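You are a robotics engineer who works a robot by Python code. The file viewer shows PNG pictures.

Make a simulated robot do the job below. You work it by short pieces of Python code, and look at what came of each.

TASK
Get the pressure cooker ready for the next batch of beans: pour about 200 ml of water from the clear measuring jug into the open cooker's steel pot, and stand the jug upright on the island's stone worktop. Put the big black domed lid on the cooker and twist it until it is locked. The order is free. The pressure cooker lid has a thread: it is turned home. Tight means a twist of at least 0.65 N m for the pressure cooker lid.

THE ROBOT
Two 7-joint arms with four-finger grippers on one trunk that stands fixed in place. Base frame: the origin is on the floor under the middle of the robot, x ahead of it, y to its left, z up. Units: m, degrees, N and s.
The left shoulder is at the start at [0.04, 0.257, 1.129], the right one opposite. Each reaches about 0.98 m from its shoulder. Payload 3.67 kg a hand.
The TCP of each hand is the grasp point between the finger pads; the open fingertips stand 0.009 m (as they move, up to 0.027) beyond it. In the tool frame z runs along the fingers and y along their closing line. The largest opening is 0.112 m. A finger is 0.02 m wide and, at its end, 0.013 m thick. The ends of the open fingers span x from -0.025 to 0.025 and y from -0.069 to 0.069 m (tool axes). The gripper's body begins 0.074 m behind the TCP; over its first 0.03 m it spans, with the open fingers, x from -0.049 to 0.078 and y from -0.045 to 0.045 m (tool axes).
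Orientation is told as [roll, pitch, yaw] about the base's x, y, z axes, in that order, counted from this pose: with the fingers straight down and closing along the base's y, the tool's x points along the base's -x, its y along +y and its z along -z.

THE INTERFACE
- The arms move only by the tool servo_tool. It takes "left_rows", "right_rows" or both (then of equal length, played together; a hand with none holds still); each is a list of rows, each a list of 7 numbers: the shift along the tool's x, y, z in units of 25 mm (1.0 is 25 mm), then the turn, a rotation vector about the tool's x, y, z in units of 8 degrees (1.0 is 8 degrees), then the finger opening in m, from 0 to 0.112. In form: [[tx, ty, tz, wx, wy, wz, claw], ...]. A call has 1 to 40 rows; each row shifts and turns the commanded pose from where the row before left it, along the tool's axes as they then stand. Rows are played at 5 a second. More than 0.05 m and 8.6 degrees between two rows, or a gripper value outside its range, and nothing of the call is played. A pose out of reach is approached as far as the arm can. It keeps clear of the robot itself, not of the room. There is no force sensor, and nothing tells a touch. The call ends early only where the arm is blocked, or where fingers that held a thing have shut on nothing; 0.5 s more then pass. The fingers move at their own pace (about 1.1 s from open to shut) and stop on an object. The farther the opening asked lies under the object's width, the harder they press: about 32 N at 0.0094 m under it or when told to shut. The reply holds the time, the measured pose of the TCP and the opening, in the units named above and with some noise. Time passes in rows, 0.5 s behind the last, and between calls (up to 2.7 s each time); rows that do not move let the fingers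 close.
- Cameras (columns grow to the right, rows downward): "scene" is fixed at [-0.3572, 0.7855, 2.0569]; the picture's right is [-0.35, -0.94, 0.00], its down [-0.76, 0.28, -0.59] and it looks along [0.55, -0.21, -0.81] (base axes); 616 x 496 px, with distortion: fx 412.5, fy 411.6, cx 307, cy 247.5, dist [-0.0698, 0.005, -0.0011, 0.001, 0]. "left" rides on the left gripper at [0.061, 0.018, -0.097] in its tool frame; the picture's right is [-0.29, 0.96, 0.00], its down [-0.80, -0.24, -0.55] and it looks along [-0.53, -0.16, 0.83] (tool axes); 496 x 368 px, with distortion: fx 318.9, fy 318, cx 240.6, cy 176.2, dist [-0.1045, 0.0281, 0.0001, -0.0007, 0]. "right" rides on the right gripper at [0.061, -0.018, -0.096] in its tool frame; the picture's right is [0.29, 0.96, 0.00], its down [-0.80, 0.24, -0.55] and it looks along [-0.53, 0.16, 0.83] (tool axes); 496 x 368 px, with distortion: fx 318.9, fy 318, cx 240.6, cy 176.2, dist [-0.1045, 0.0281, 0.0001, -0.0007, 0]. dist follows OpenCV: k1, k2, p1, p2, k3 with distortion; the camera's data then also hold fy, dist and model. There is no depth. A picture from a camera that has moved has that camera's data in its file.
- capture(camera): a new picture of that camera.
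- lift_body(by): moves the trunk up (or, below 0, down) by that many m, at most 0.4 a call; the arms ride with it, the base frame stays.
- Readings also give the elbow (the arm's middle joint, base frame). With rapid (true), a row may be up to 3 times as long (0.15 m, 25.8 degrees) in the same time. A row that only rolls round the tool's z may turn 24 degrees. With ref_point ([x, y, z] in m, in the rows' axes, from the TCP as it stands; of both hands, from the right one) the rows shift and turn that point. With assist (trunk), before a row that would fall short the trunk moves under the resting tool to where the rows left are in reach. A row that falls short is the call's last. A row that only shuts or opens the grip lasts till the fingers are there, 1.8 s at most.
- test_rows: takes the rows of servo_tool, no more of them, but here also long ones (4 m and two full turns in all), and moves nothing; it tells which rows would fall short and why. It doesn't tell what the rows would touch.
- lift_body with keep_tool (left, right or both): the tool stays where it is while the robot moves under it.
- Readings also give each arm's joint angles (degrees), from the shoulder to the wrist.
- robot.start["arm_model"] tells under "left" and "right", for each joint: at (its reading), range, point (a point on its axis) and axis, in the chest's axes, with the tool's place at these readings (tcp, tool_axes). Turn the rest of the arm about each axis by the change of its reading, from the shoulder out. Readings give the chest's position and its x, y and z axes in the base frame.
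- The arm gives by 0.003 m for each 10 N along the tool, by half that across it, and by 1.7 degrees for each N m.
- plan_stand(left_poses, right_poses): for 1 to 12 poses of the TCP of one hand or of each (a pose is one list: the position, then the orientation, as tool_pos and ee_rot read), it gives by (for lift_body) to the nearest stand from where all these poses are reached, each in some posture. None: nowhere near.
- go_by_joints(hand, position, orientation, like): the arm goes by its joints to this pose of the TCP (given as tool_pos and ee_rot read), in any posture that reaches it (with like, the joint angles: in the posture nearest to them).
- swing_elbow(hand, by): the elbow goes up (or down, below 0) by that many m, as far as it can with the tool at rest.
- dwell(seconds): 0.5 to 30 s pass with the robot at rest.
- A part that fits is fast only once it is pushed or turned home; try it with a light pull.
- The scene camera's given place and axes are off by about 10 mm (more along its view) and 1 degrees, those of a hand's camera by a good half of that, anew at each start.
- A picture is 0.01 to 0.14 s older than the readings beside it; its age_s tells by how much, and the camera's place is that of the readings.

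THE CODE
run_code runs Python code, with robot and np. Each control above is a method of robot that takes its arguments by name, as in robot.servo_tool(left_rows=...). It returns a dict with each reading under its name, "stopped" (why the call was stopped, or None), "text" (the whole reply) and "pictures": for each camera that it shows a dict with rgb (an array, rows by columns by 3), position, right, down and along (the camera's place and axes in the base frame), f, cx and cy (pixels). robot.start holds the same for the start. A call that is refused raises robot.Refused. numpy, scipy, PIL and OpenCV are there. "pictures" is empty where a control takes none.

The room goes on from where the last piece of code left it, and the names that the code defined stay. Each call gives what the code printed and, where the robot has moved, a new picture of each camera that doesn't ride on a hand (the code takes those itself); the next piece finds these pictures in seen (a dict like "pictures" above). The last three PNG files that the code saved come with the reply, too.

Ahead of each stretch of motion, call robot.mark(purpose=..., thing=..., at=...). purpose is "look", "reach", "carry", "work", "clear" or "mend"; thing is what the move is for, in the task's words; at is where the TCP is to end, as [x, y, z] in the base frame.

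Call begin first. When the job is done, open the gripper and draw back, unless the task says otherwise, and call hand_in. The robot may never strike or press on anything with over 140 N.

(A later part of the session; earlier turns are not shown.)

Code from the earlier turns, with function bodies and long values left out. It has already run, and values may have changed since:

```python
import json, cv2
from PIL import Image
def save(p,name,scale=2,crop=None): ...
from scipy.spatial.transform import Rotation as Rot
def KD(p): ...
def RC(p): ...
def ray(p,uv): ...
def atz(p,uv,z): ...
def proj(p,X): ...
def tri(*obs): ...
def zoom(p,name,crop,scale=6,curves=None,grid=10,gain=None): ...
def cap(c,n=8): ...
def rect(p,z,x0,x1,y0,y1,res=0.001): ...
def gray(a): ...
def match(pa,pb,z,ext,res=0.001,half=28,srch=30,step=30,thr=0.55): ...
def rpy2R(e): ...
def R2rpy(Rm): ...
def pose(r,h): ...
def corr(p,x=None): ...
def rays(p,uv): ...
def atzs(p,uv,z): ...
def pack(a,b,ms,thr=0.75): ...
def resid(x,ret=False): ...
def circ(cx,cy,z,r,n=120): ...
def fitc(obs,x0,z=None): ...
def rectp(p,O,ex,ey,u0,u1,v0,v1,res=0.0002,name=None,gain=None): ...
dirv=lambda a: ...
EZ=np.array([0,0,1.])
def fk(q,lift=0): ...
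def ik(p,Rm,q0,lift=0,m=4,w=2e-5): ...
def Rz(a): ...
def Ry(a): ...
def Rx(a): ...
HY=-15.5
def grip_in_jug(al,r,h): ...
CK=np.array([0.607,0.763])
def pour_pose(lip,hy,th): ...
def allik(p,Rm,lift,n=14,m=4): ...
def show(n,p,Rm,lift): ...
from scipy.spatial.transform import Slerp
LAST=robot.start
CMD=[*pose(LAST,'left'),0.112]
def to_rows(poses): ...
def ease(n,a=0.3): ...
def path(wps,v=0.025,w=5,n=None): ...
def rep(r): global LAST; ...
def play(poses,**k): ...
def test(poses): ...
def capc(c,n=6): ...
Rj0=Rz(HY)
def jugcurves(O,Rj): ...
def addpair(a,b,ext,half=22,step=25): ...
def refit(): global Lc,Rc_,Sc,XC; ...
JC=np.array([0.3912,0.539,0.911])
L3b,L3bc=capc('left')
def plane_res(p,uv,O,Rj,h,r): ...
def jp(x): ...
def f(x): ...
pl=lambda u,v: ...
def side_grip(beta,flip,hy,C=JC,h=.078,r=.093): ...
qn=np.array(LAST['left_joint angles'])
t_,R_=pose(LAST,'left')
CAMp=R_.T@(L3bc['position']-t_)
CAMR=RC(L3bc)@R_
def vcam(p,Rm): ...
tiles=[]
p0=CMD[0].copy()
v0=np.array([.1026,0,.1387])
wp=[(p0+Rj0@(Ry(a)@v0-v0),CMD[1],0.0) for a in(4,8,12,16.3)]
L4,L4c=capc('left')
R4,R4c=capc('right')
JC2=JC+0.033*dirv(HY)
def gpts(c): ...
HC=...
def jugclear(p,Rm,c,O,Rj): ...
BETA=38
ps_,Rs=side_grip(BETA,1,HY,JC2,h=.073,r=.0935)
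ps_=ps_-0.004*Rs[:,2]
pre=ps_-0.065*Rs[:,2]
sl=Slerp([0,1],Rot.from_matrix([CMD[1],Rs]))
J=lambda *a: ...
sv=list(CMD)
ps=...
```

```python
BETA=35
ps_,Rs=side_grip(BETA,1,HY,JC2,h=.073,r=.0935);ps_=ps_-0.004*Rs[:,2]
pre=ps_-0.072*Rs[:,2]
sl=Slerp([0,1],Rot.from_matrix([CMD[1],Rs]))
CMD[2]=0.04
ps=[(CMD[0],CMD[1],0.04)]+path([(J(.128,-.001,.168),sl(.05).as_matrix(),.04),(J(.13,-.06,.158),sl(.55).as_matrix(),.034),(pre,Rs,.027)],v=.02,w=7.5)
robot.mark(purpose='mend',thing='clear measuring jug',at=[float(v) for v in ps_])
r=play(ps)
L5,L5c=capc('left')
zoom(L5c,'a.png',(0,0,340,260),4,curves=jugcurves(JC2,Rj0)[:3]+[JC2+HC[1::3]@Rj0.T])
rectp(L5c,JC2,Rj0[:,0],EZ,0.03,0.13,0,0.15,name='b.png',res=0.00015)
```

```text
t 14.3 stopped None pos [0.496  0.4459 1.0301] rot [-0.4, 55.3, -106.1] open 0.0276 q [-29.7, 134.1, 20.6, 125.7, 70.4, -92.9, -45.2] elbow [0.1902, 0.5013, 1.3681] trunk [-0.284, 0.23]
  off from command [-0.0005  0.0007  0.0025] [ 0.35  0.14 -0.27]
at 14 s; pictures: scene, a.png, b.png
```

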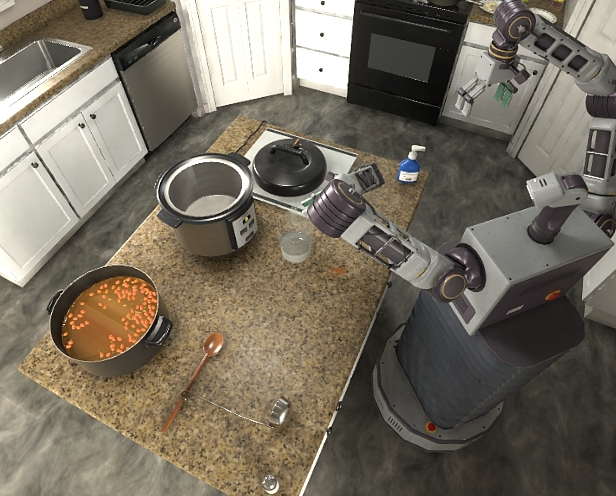

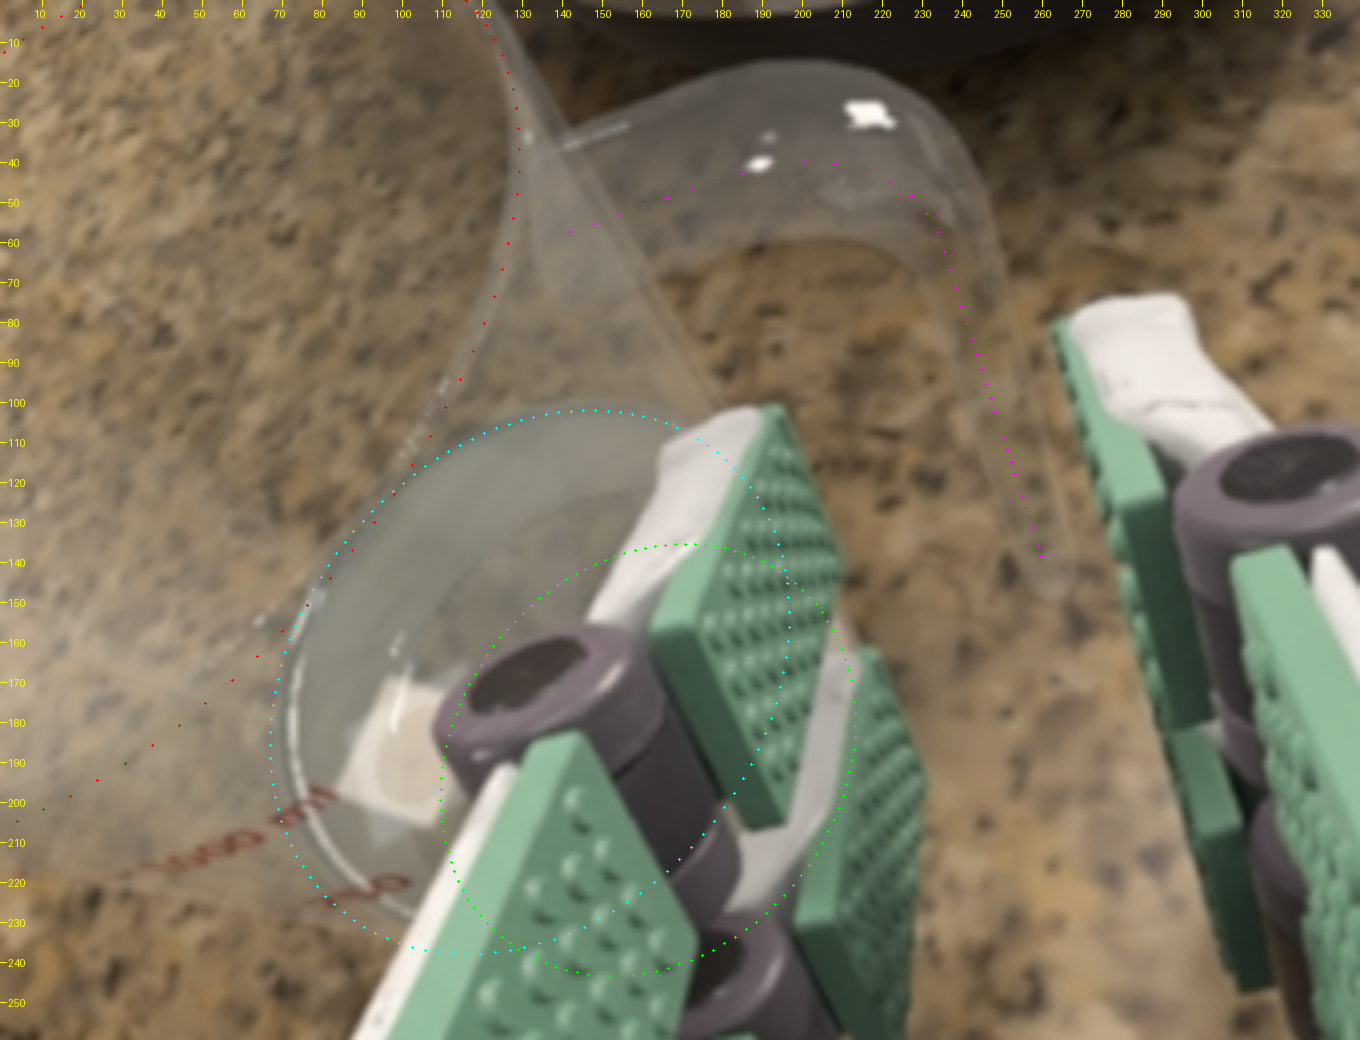

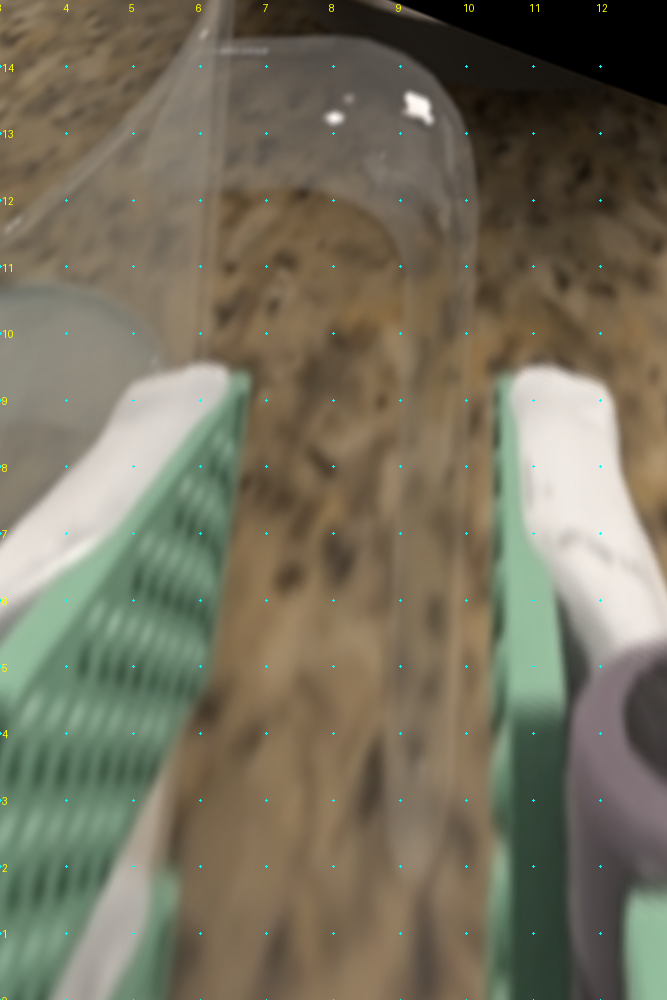

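```python
S5,S5c=capc('scene')
ps_,Rs=side_grip(BETA,1,HY,JC2,h=.071,r=.0948)
Rs=Rj0@Ry(2.0)@Rj0.T@Rs;ps_=ps_-0.004*Rs[:,2]
ps=path([(ps_,Rs,.026)],v=.013)+[(ps_,Rs,.016),(ps_,Rs,0.),(ps_,Rs,0.)]
robot.mark(purpose='reach',thing='clear measuring jug',at=[float(v) for v in ps_])
r=play(ps)
L6,L6c=capc('left');tG,RG=pose(LAST,'left');CMDG=list(CMD)
R6,R6c=capc('right')
zoom(L6c,'a.png',(0,0,340,368),3,curves=jugcurves(JC2,Rj0)[:3]+[JC2+HC[1::3]@Rj0.T])
rectp(R6c,JC2,dirv(-16),EZ,-0.08,0.14,-0.06,0.19,name='c.png',res=0.0003)
```

```text
t 17.3 stopped None pos [0.5125 0.501  0.9873] rot [-3.3, 54.8, -108.2] open 0.01 q [-33.0, 131.5, 14.7, 120.3, 64.2, -87.2, -48.0] elbow [0.1961, 0.5163, 1.3458] trunk [-0.284, 0.23]
  off from command [-0.0011 -0.0007  0.003 ] [-0.18 -0.05  0.  ]
at 17 s; pictures: scene, a.png, c.png
```

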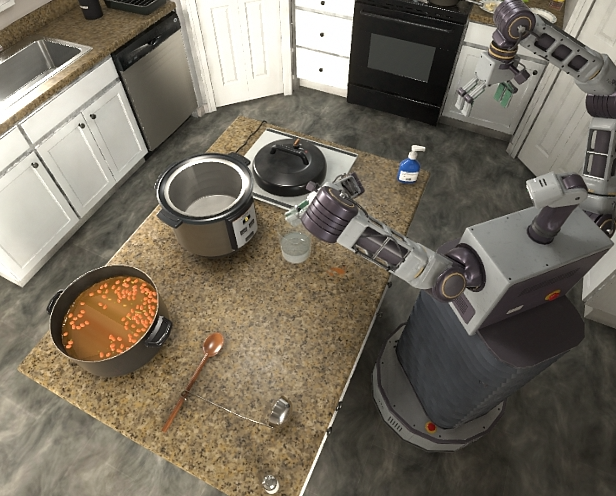

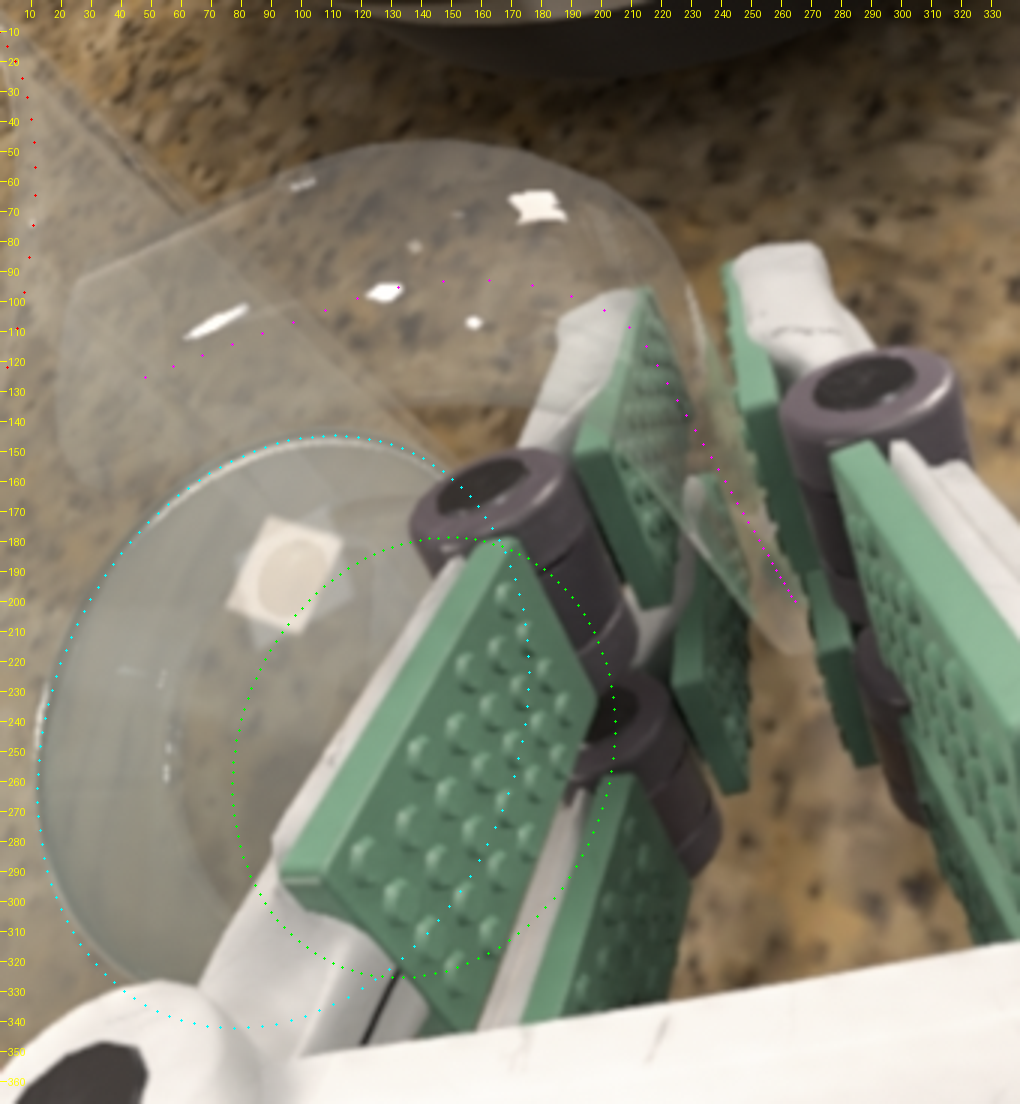

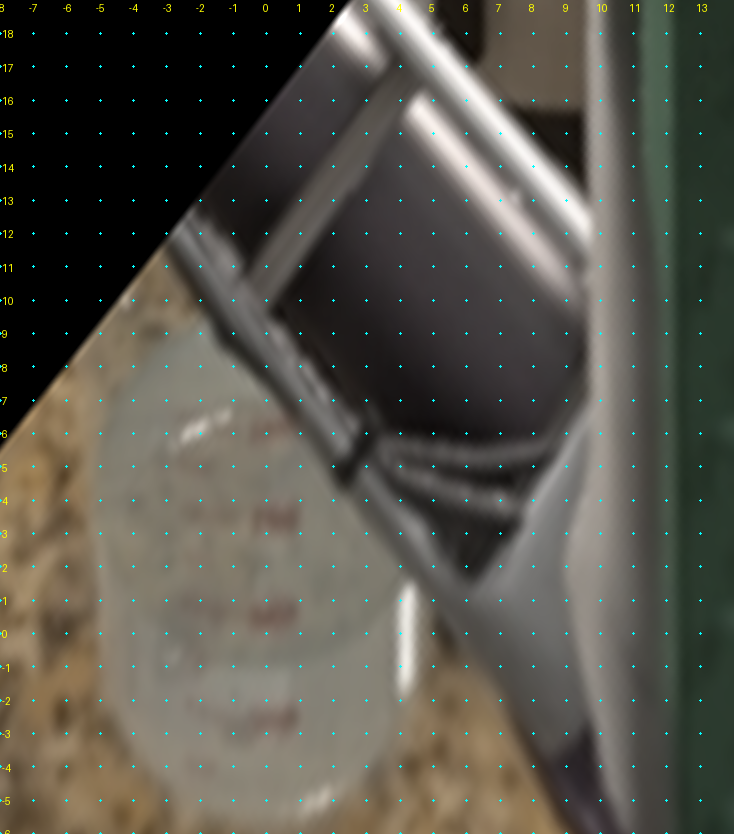

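```python
robot.mark(purpose='carry',thing='clear measuring jug',at=[0.73,0.69,1.33])
r=robot.lift_body(by=0.035);CMD[0]=CMD[0]+[0,0,.035];rep(r)
L7,L7c=capc('left')
Image.fromarray(np.hstack([L6['rgb'][:,:300],L7['rgb'][:,:300]])).resize((1800,1104),Image.BICUBIC).save('a.png')
```

```text
t 18.4 stopped None pos [0.5133 0.5011 1.0185] rot [-3.2, 54.8, -108.1] open 0.01 q [-33.3, 130.8, 15.1, 120.4, 63.7, -87.6, -48.1] elbow [0.1964, 0.5175, 1.381] trunk [-0.319, 0.195]
  off from command [-0.0003 -0.0006 -0.0008] [-0.19 -0.11  0.02]
at 18 s; pictures: scene, a.png
```

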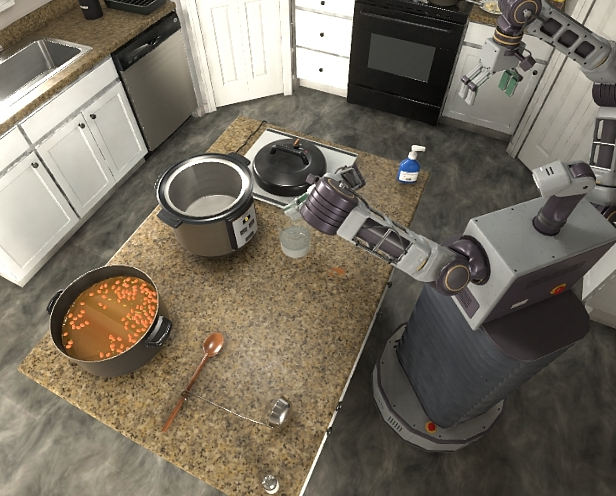

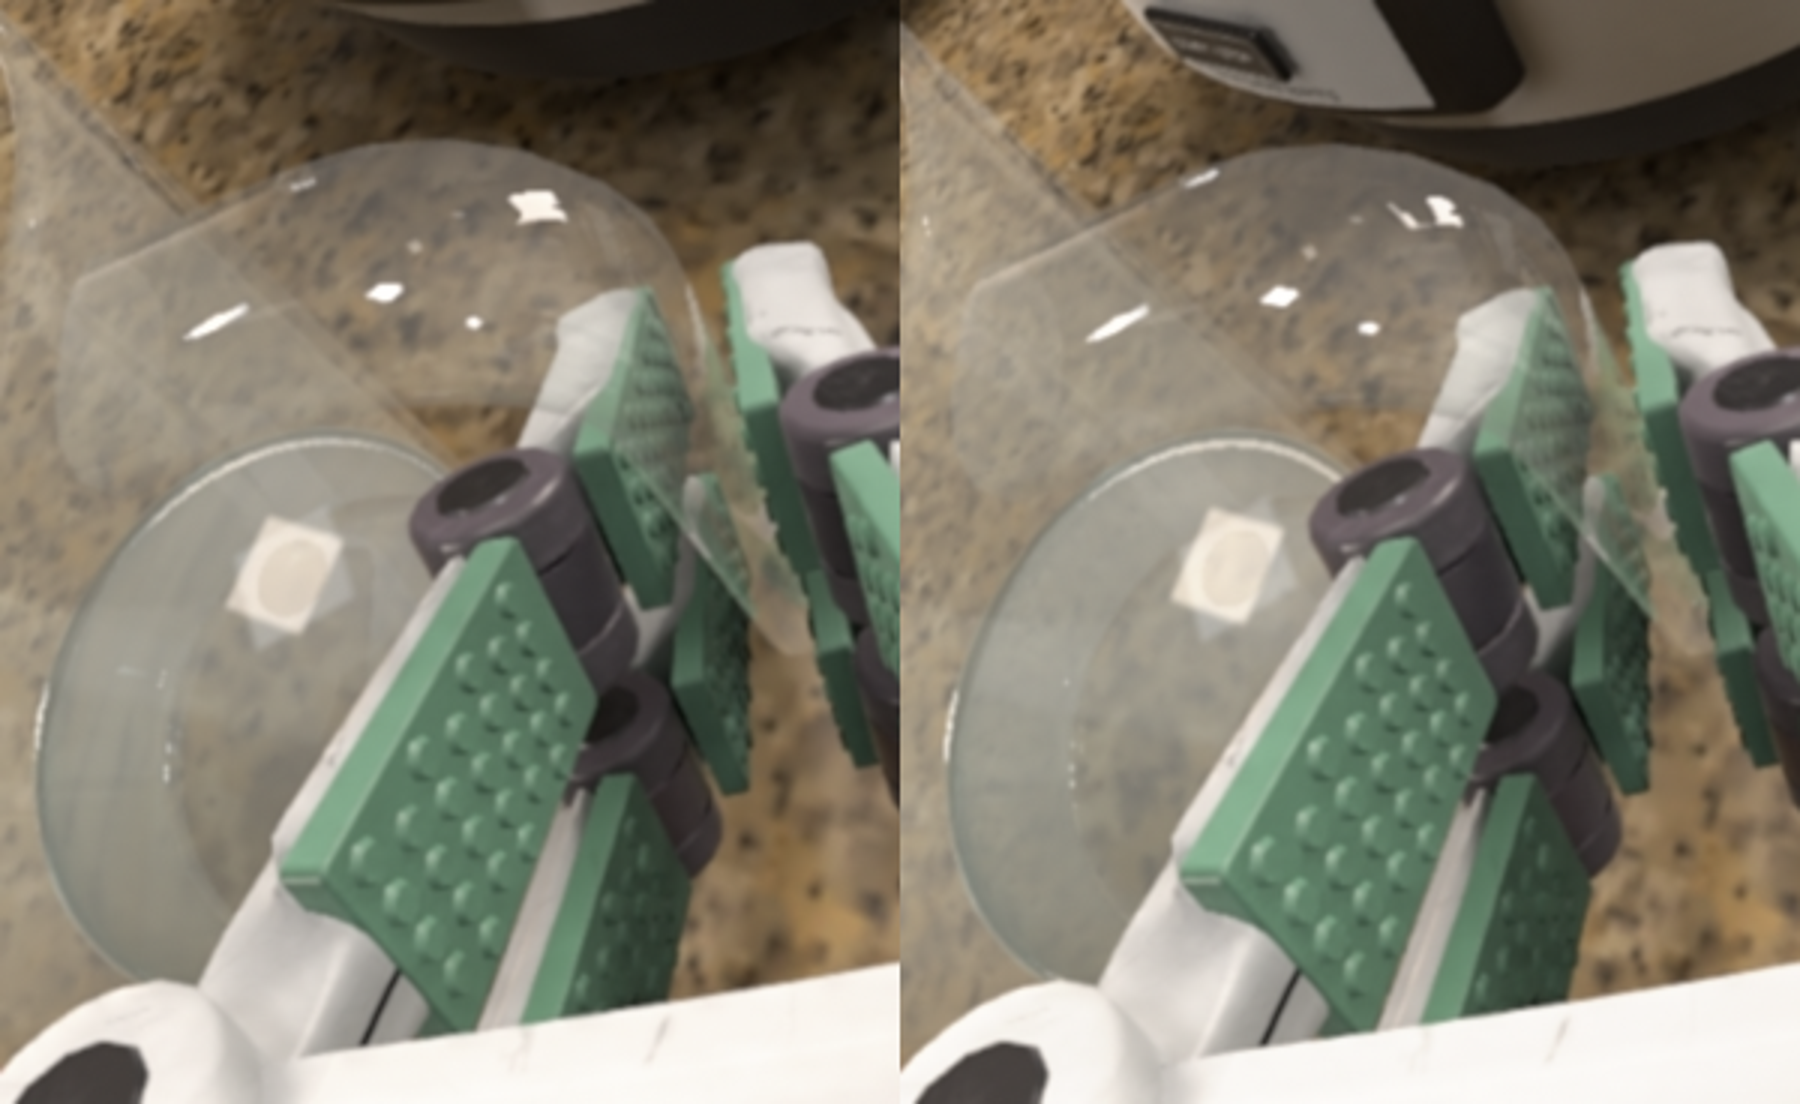

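```python
r=robot.lift_body(by=0.193);CMD[0]=CMD[0]+[0,0,.193];rep(r);LIFT=.263
L8,L8c=capc('left');S8,S8c=capc('scene')
HB=.003
def rin(h): return .0478+(h-HB)*(.0562-.0478)/(.144-HB)
hs=np.linspace(HB,.144,300)
def vol(th,d):
    # liquid where  x*sin(th)+h*cos(th) < d
    s,c=np.sin(np.radians(th)),np.cos(np.radians(th));rr=rin(hs)
    u=np.clip((d-hs*c)/max(s,1e-9)/rr,-1,1)
    return np.trapezoid(rr**2*(np.arcsin(u)+np.pi/2+u*np.sqrt(1-u*u)),hs)*1e6
print([round(vol(0.5,h)) for h in(.0365,.0482,.066,.094,.121)])
for th in range(58,86,2):
    print(th,[round(vol(th,-rl*np.sin(np.radians(th))+.144*np.cos(np.radians(th)))) for rl in(.056,.064,.071)])
zoom(L8c,'a.png',(0,0,496,368),3,grid=20,curves=[circ(.607,.763,1.147,.153),circ(.607,.763,1.134,.1166)])
```

```text
t 21.3 stopped None pos [0.5139 0.5009 1.213 ] rot [-3.4, 54.9, -108.5] open 0.01 q [-33.4, 130.9, 15.2, 120.5, 63.6, -87.7, -48.1] elbow [0.1949, 0.517, 1.5694] trunk [-0.512, 0.002]
  off from command [ 0.0003 -0.0008  0.0007] [-0.06 -0.03 -0.22]
[251, 343, 489, 730, 978]
58 [432, 340, 269]
60 [388, 298, 229]
62 [346, 257, 191]
64 [305, 218, 155]
66 [266, 182, 123]
68 [228, 149, 94]
70 [193, 117, 68]
72 [160, 89, 46]
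74 [129, 64, 28]
76 [100, 42, 13]
78 [74, 24, 4]
80 [50, 10, 0]
82 [30, 2, 0]
84 [13, 0, 0]
at 21 s; pictures: scene, a.png
```

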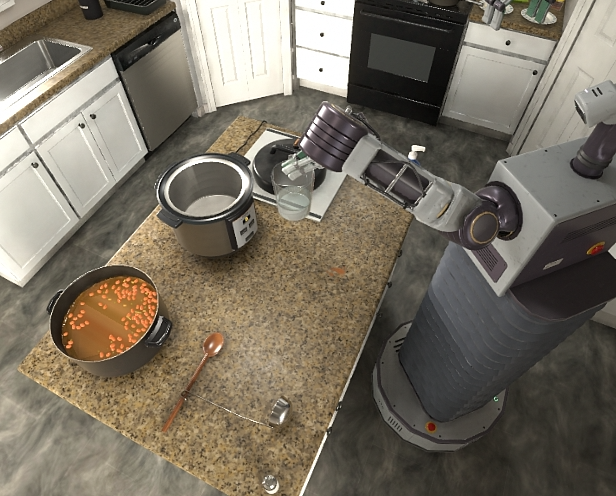

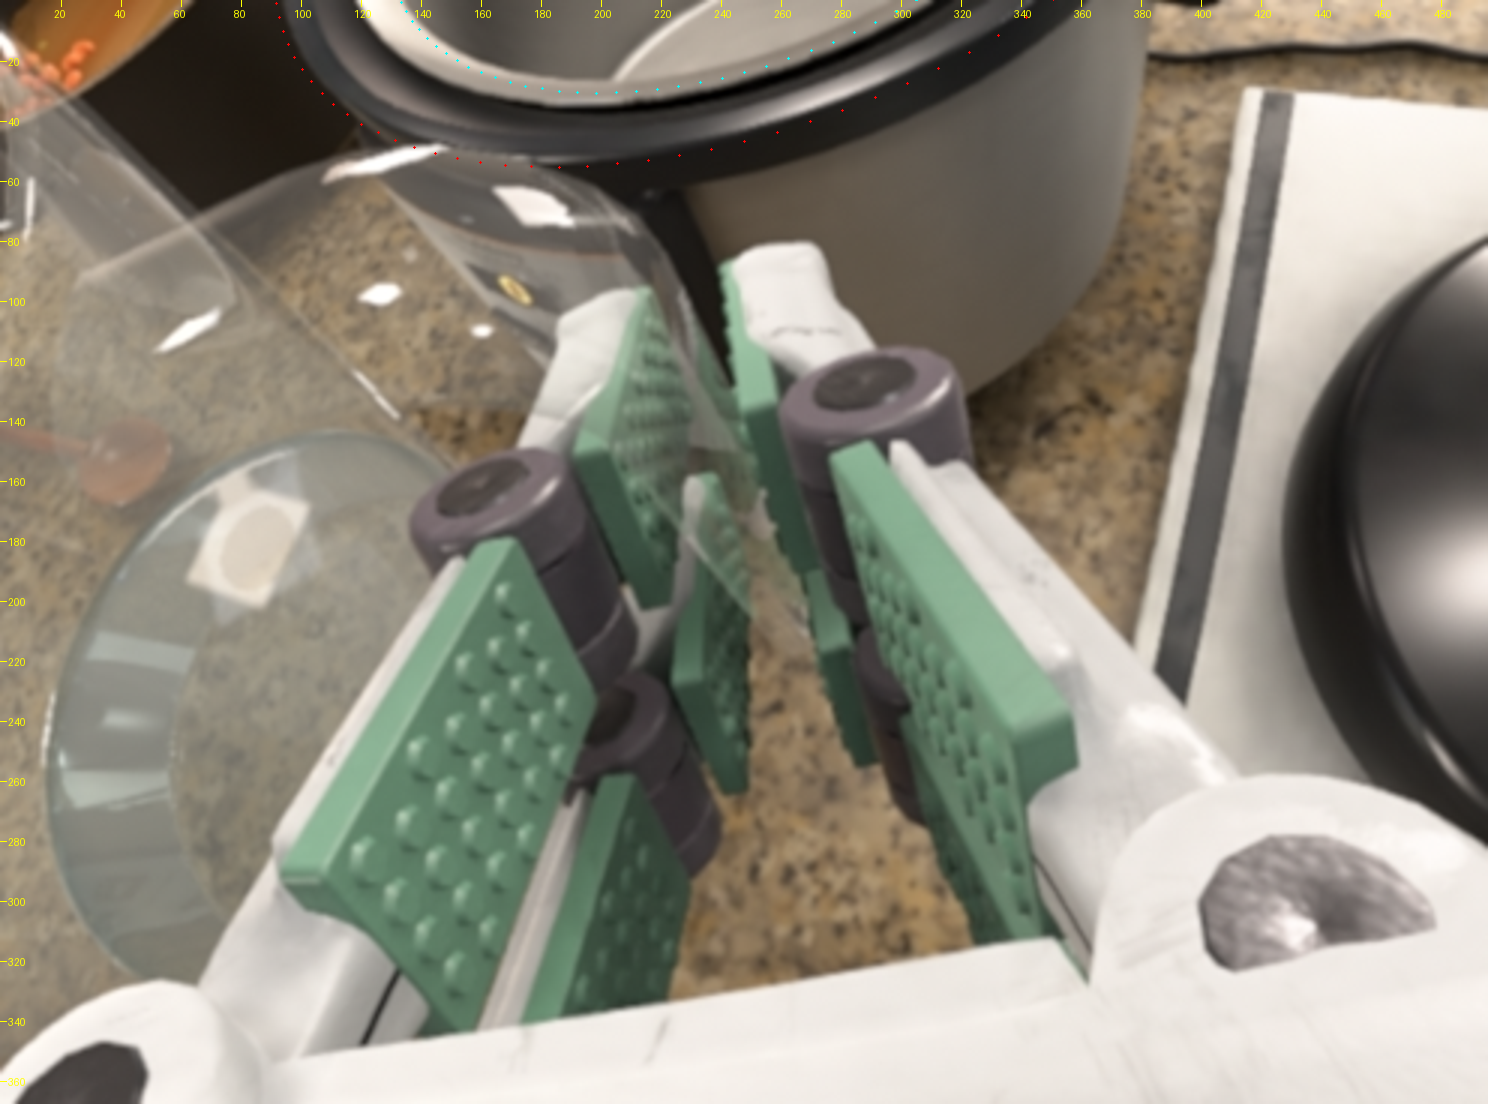

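```python
g=Rj0.T@(CMDG[0]-JC2);G=Rj0.T@CMDG[1]
HP=-30
def lipz(th): 
    a=np.radians(th);return 1.172+.144*np.cos(a)-.023*np.sin(a)
def pp(th): return (*pour_pose(np.r_[CK,lipz(th)]+0.02*dirv(HP),HP,th),0.0)
def jpose(O,hy,th): Rj=Rz(hy)@Ry(-th);return np.array(O)+Rj@g,Rj@G,0.0
def jug_of(p,Rm): Rj=Rm@G.T;return p-Rj@g,Rj
Oe,_=jug_of(*pp(48)[:2]);Os,_=jug_of(*CMD[:2]);print(Os,Oe)
ps=path([jpose([Os[0]+.035,Os[1]+.005,1.185],-18,6),pp(48)],v=.018,w=3.2)
for a in ps:
    O,Rj=jug_of(*a[:2]);B=O+circ(0,0,0,.05)@Rj.T
    d=np.hypot(np.maximum(np.linalg.norm(B[:,:2]-CK,axis=1)-.155,0),np.maximum(B[:,2]-1.15,0));print(d.min().round(3),end=' ')
t=test(ps)
if 'every row' in t:
    robot.mark(purpose='carry',thing='clear measuring jug',at=[float(v) for v in ps[-1][0]])
    r=play(ps)
    L9,L9c=capc('left');S9,S9c=capc('scene');T9=pose(LAST,'left')
    O9,Rj9=jug_of(*T9)
    zoom(L9c,'a.png',(0,0,496,368),3,grid=20)
    zoom(S9c,'b.png',(150,100,300,230),8,curves=[jugcurves(O9,Rj9)[i] for i in(0,2)])
```

```text
[0.423  0.5302 1.139 ] [0.7587 0.6754 1.2084]
0.091 0.089 0.086 0.083 0.08 0.077 0.072 0.066 0.059 0.053 0.047 0.042 0.037 0.034 0.031 0.03 0.029 0.028 0.027 0.025 0.024 0.023 0.022 0.021 0.021 25 every row is in reach
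t 27.6 stopped None pos [0.7642 0.6649 1.3305] rot [61.0, 34.8, -74.4] open 0.01 q [-42.8, 122.4, 25.0, 78.9, 46.2, -35.3, -43.9] elbow [0.1985, 0.5452, 1.5182] trunk [-0.512, 0.002]
  off from command [-0.0007 -0.0032  0.0025] [ 0.11  0.05 -0.16]
at 28 s; pictures: scene, a.png, b.png
```

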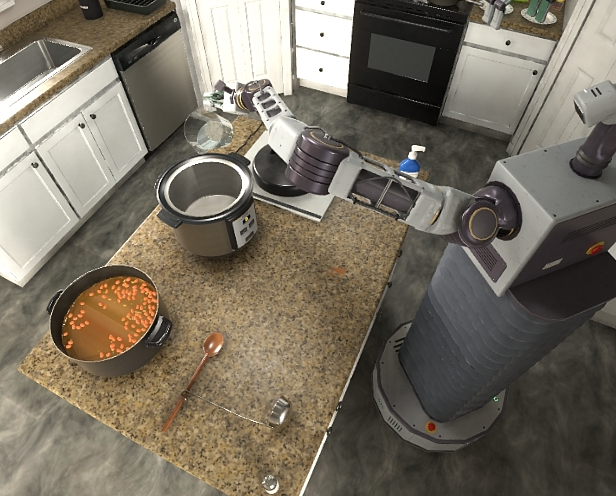

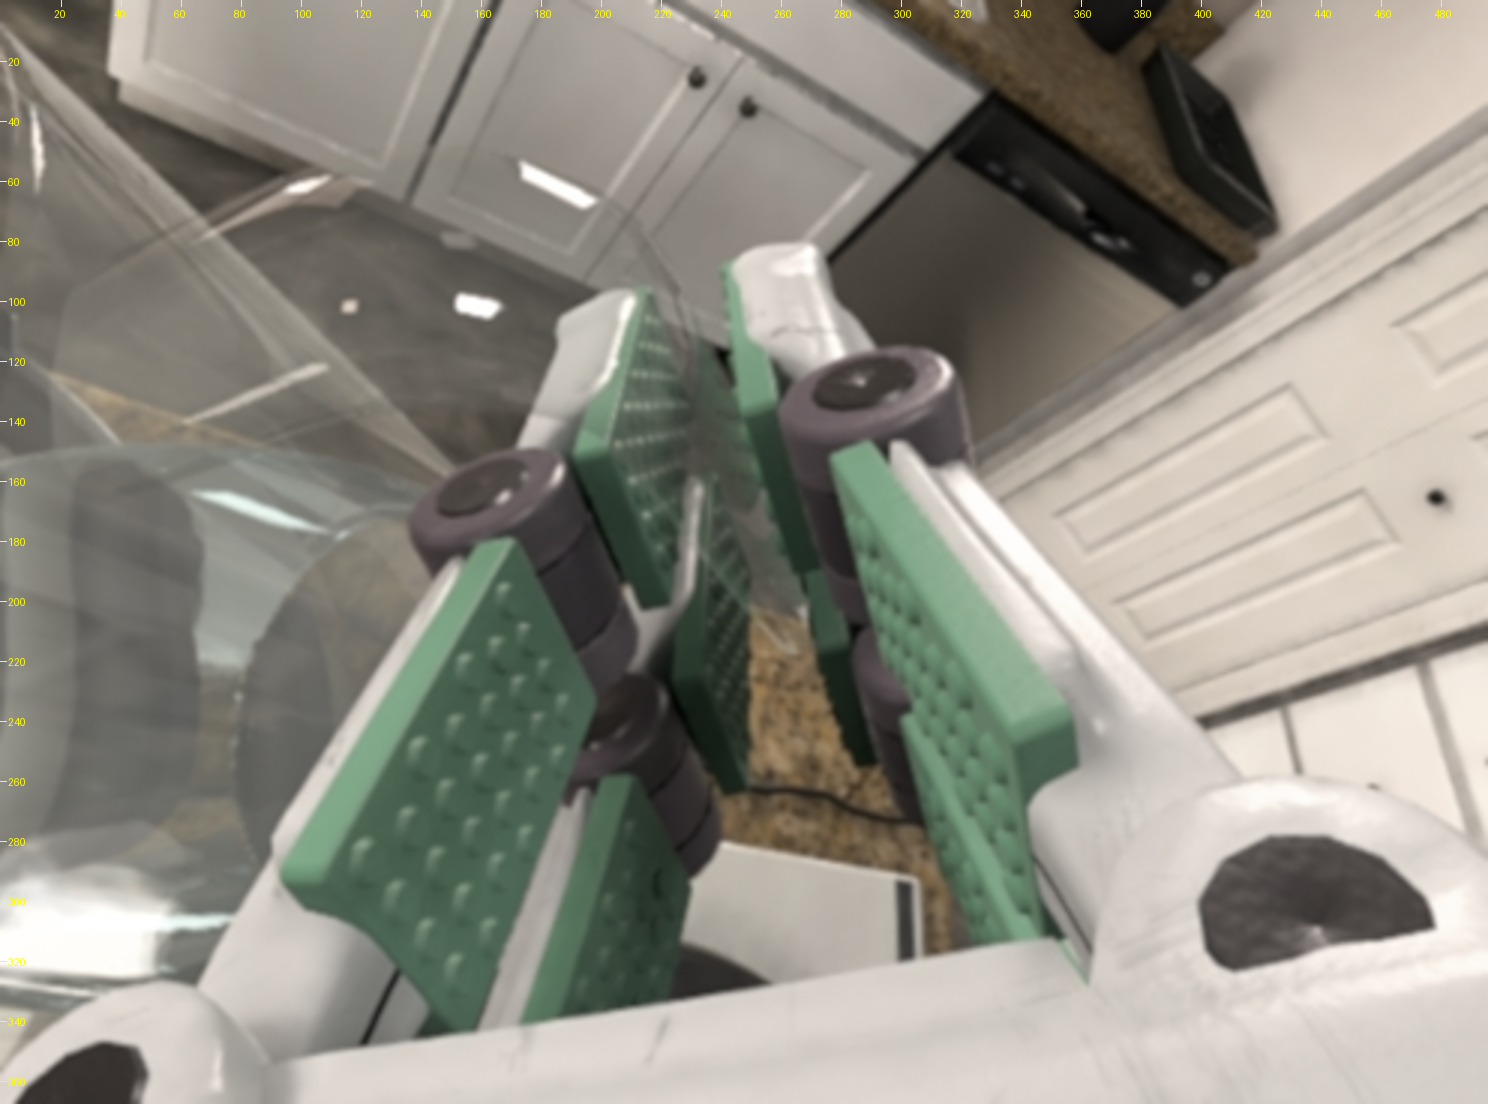

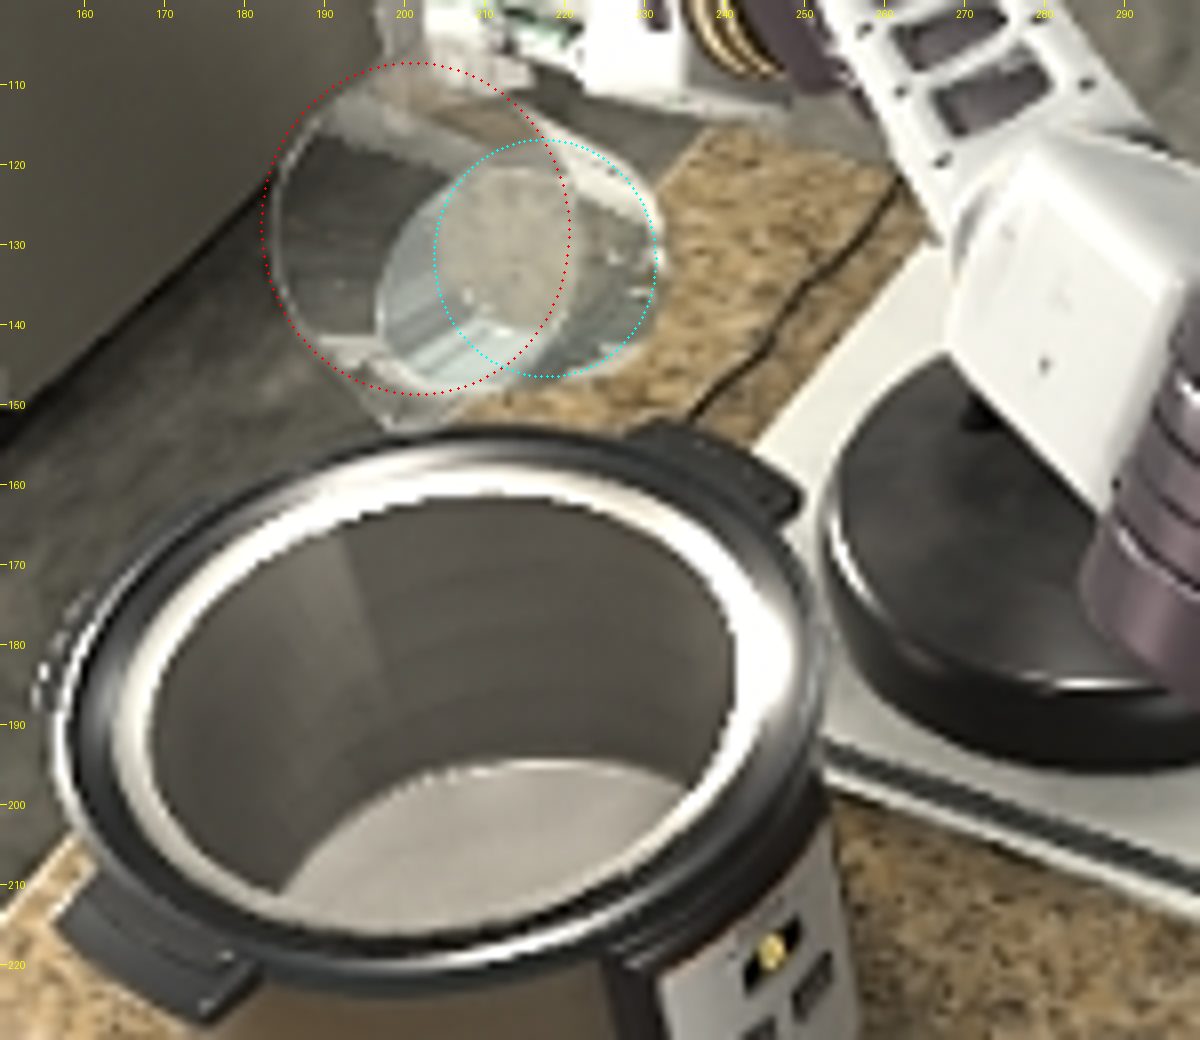

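```python
CJ=dict(L6c);CJ['position']=Rj0.T@(L6c['position']-JC2);CJ['right'],CJ['down'],CJ['along']=RC(L6c)@Rj0
def camj(sag):
    A=Ry(sag);pv=np.array([.094,0,.072]);c=dict(CJ);c['position']=pv+A@(CJ['position']-pv);c['right'],c['down'],c['along']=RC(CJ)@A.T;return c
def wallpts(uv,sag=.8):
    c=camj(sag);o=c['position'];k=(rin(1)-rin(0));out=[]
    for d in rays(c,uv):
        a=d[0]**2+d[1]**2-(k*d[2])**2;b=2*(o[0]*d[0]+o[1]*d[1]-rin(o[2])*k*d[2]);cc=o[0]**2+o[1]**2-rin(o[2])**2
        out.append(o+d*(-b+np.sqrt(max(b*b-4*a*cc,0)))/(2*a))
    return np.array(out)
def meas(uv,th,sag=.8):
    X=wallpts(uv,sag);d=X[:,0]*np.sin(np.radians(th))+X[:,2]*np.cos(np.radians(th))
    print(np.c_[X,d,[vol(max(th,.5),a) for a in d]])
def tilt(T): return np.degrees(np.arccos(jug_of(*T)[1][2,2]))
from scipy.optimize import brentq
def wline(th,V):
    d=brentq(lambda d:vol(max(th,.5),d)-V,-.06,.2);s,c=np.sin(np.radians(th)),np.cos(np.radians(th));k=rin(1)-rin(0)
    a=np.linspace(0,2*np.pi,160);h=(d-rin(0)*np.cos(a)*s)/(c+k*np.cos(a)*s)
    X=np.c_[rin(h)*np.cos(a),rin(h)*np.sin(a),h];X=X[(h>HB)&(h<.144)]
    if s>.1:
        x=(d-HB*c)/s
        if abs(x)<rin(HB): y=np.sqrt(rin(HB)**2-x*x);X=np.r_[X,[[x,u,HB] for u in np.linspace(-y,y,40)]]
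    return X
meas([(40,183),(60,162),(80,150),(110,143.5),(130,146)],0,0)
meas([(42,180),(60,162),(80,150),(110,143),(130,145.5)],1,1)
print(tilt(T9))
meas([(2,153),(20,149.5),(45,147.5),(80,149.5),(110,154.5),(135,162)],tilt(T9)+.8)
c=camj(.8);c['rgb']=L9['rgb']
zoom(c,'a.png',(0,110,200,340),5,curves=[wline(48.8,343),circ(0,0,HB,rin(HB)),wline(65,143),wline(73,143)])
zoom(S9c,'b.png',(175,100,245,165),14,grid=5,curves=[O9+wline(48.8,343)@Rj9.T])
```

```text
[[ -0.0334   0.038    0.0496   0.0496 354.0309]
 [ -0.0185   0.0471   0.0503   0.0503 359.9619]
 [ -0.0041   0.0505   0.0506   0.0506 362.4368]
 [  0.0167   0.0478   0.0511   0.0511 366.4592]
 [  0.0313   0.0401   0.0543   0.0543 392.247 ]]
[[ -0.032    0.0393   0.0521   0.0515 369.8018]
 [ -0.0188   0.0471   0.0523   0.052  373.4078]
 [ -0.0045   0.0505   0.0522   0.0521 374.8633]
 [  0.0165   0.048    0.0527   0.053  381.4541]
 [  0.031    0.0404   0.0553   0.0559 405.1177]]
47.905600723397015
[[ -0.0291   0.0436   0.0805   0.0312 353.0237]
 [ -0.0236   0.0464   0.0748   0.0317 358.3434]
 [ -0.0156   0.0491   0.0662   0.0319 361.0066]
 [ -0.0041   0.0506   0.0523   0.0314 355.2438]
 [  0.0069   0.0495   0.0396   0.0313 353.8468]
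 [  0.0164   0.0465   0.0279   0.0307 347.2066]]
at 28 s; pictures: a.png, b.png
```

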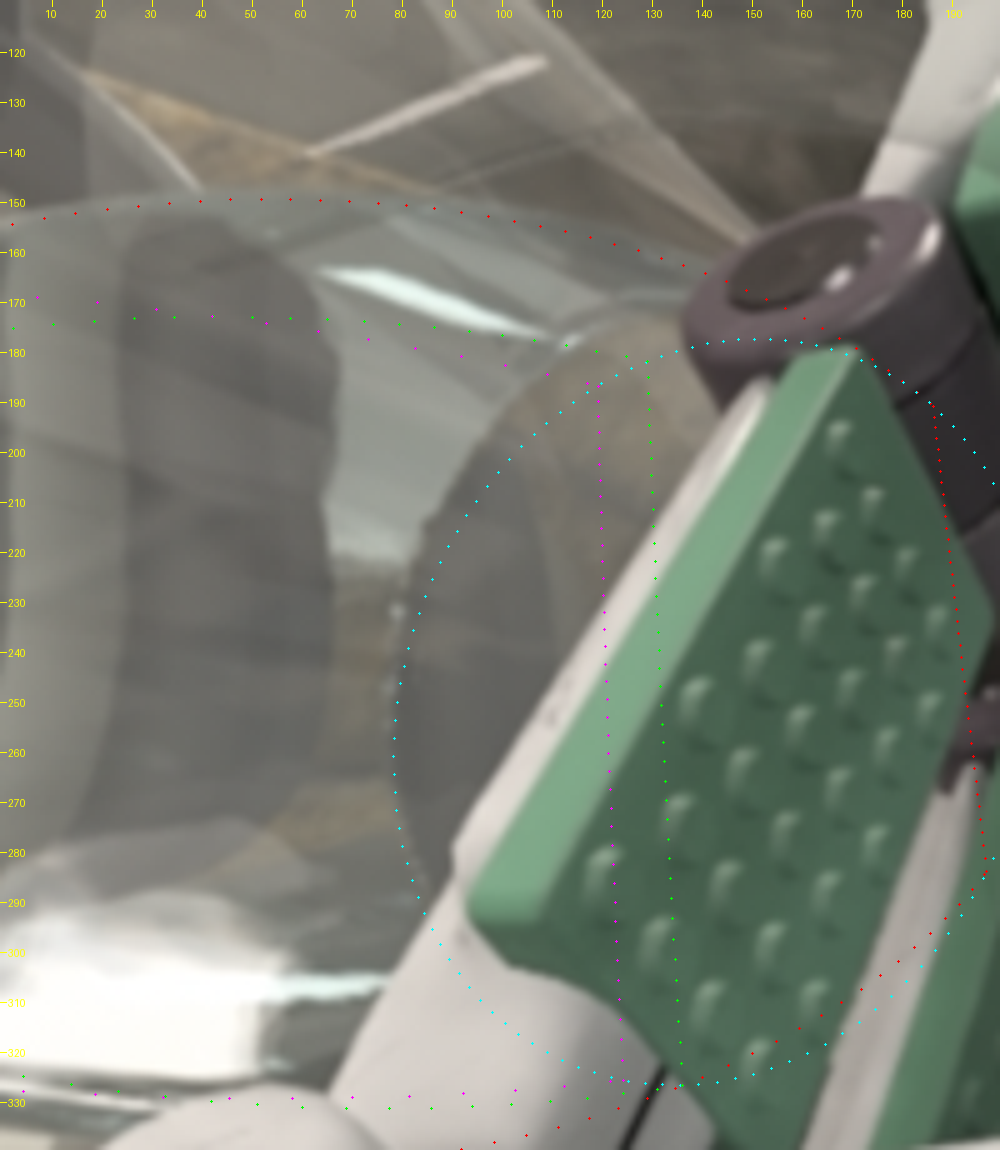

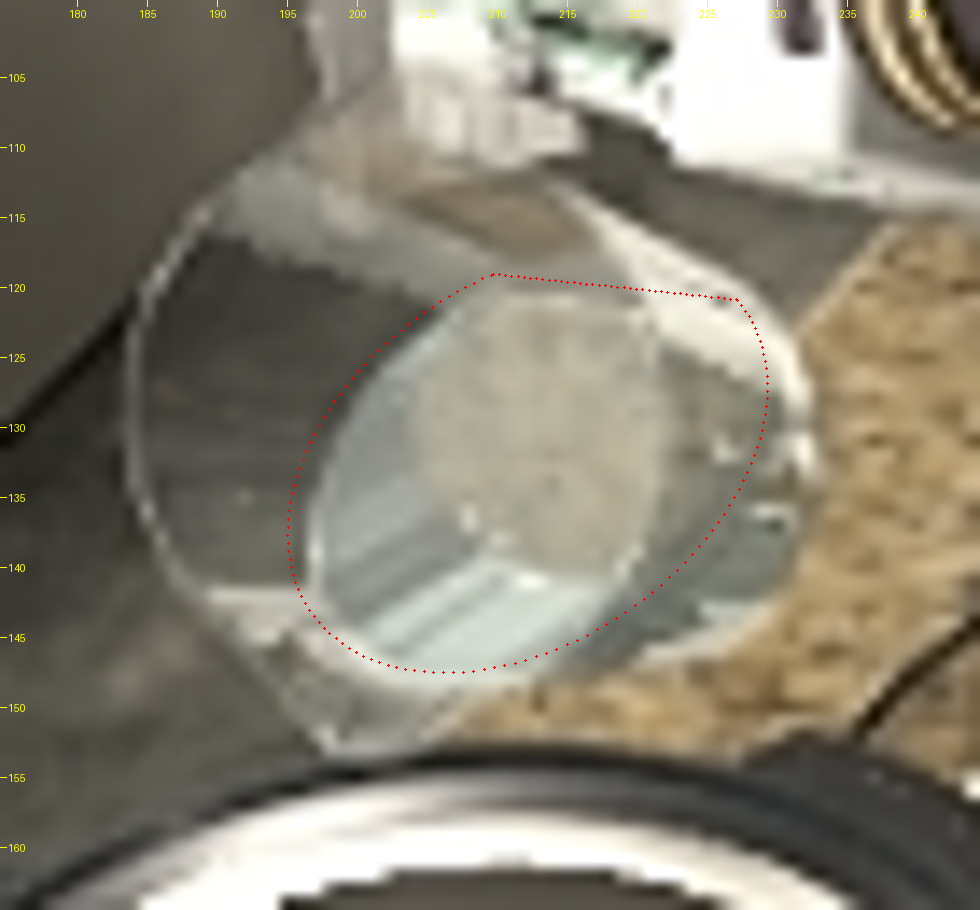

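```python
ths=[48.6,49.8,51.2,52.6,54,55.2,56.2,57,57.7,58.4,59,59.6,60.2,60.8,61.3,61.8,62.2,62.5]+[62.5]*4
ps=[pp(a) for a in ths]
robot.mark(purpose='work',thing='water from the clear measuring jug',at=[float(v) for v in ps[-1][0]])
r=play(ps)
def look(Vs=(343,243,143)):
    global Lw,Lwc,Sw,Swc,TH
    Lw,Lwc=capc('left');Sw,Swc=capc('scene');T=pose(LAST,'left');TH=tilt(T)+.8;print('tilt',TH)
    O,Rj=jug_of(*T)
    c=camj(.8);c['rgb']=Lw['rgb']
    zoom(c,'a.png',(0,110,200,340),5,curves=[wline(TH,v)[::2] for v in Vs])
    zoom(Swc,'b.png',(160,100,260,225),9,grid=5)
look()
```

```text
t 32.5 stopped None pos [0.7434 0.6776 1.3361] rot [71.7, 24.0, -69.0] open 0.01 q [-42.1, 111.4, 29.8, 84.3, 29.0, -32.9, -28.2] elbow [0.1582, 0.5775, 1.479] trunk [-0.512, 0.002]
  off from command [-0.0003 -0.0027  0.0026] [ 0.09  0.35 -0.05]
tilt 62.95155281022633
at 33 s; pictures: scene, a.png, b.png
```

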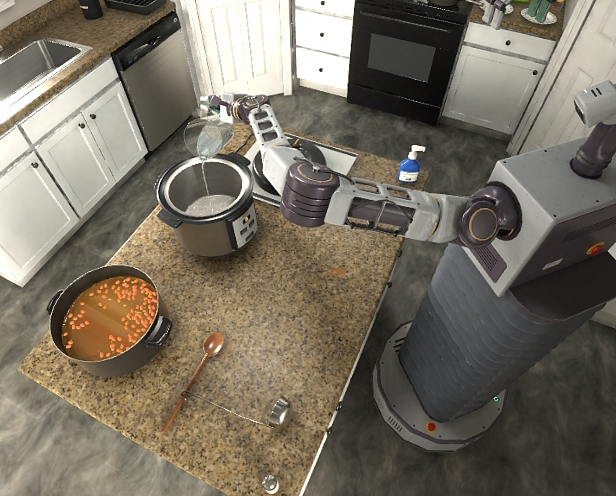

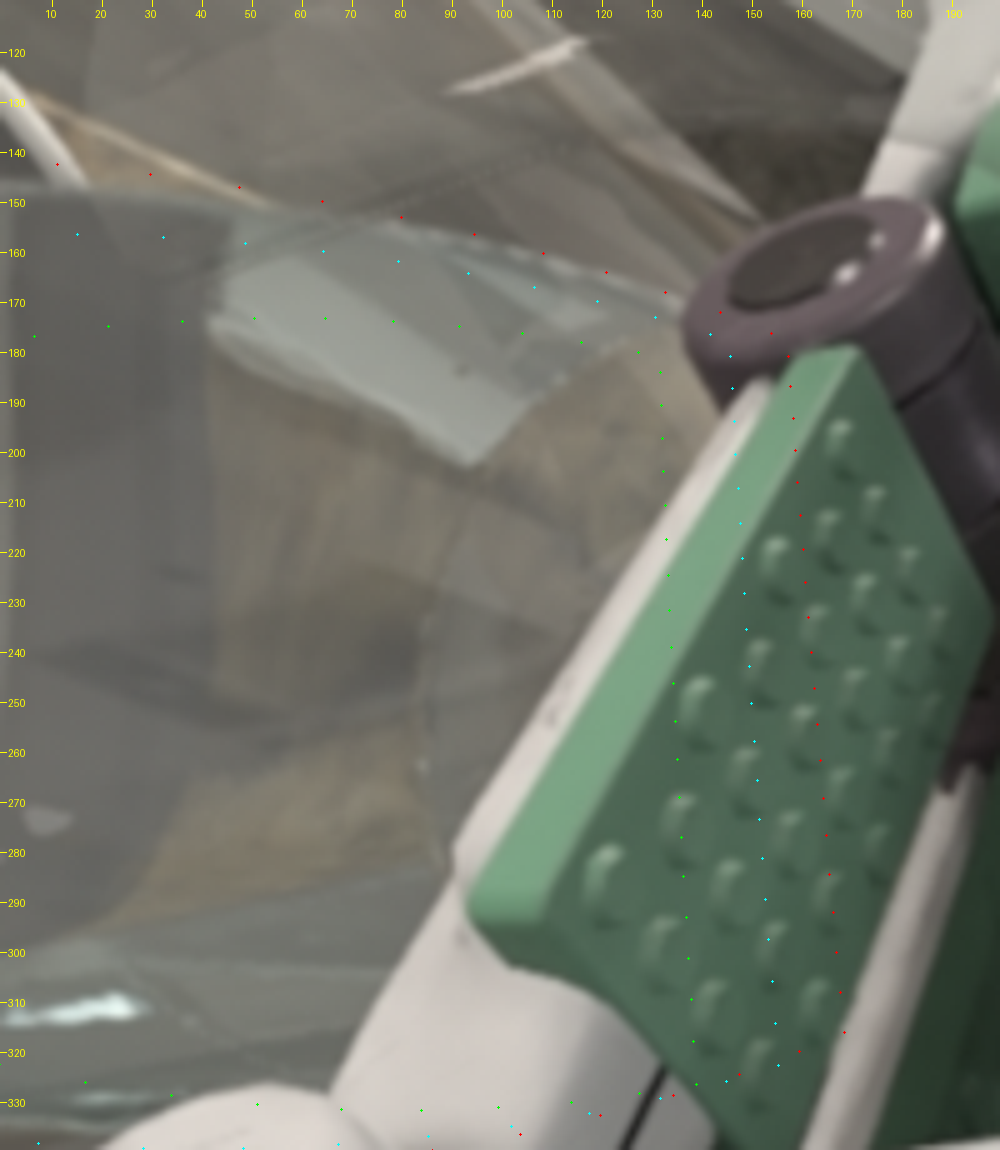

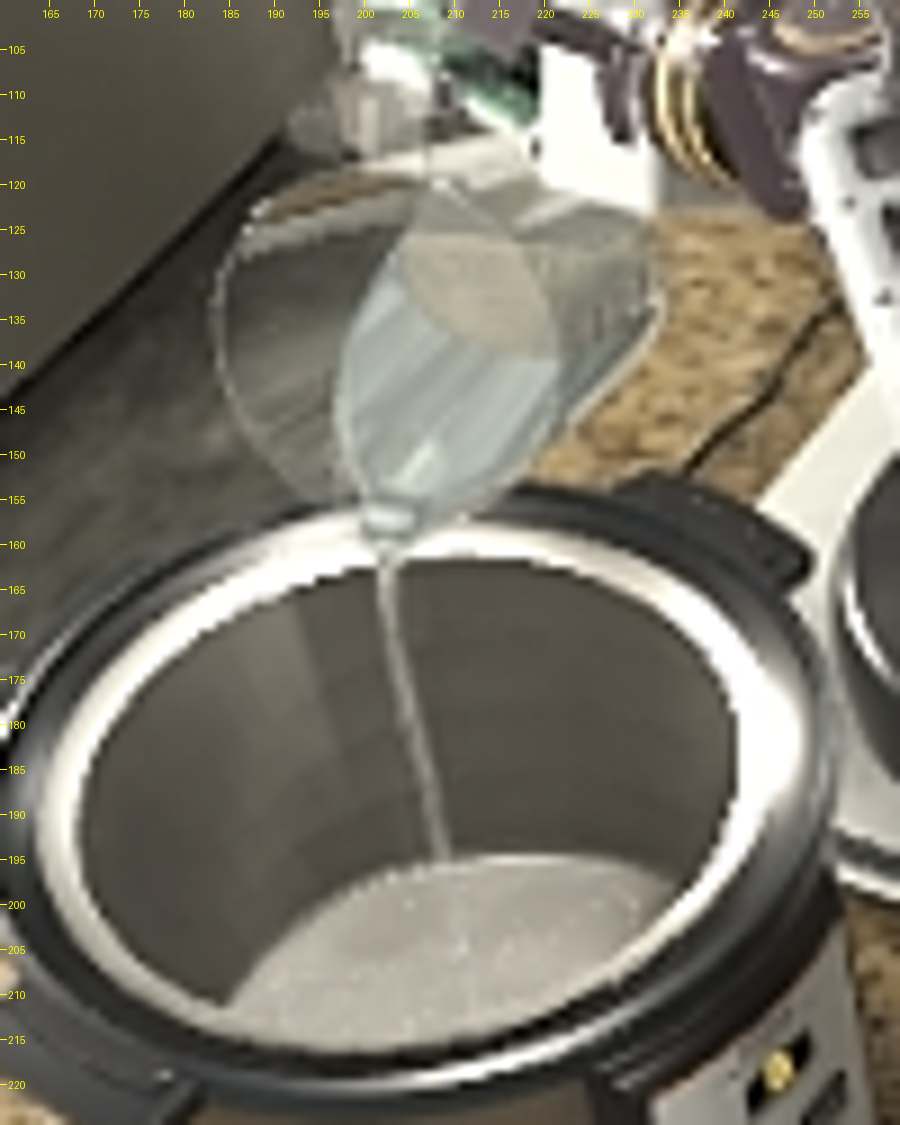

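```python
meas([(2,147.7),(20,148),(50,150.5),(80,154.5),(110,162),(135,169)],TH)
L10=Lw
r=robot.capture(camera='scene');print(r.get('clock'),r['text'][:300])
look((300,250,200,150))
```

```text
[[ -0.027    0.0451   0.0824   0.0135 298.4953]
 [ -0.0229   0.0468   0.0755   0.014  304.4501]
 [ -0.0157   0.0489   0.0626   0.0145 311.64  ]
 [ -0.0073   0.05     0.0486   0.0155 325.2841]
 [  0.001    0.0495   0.0317   0.0153 322.6357]
 [  0.0097   0.0477   0.0175   0.0166 338.9641]]
None taken
tilt 62.95155281022633
at 36 s; pictures: a.png, b.png
```

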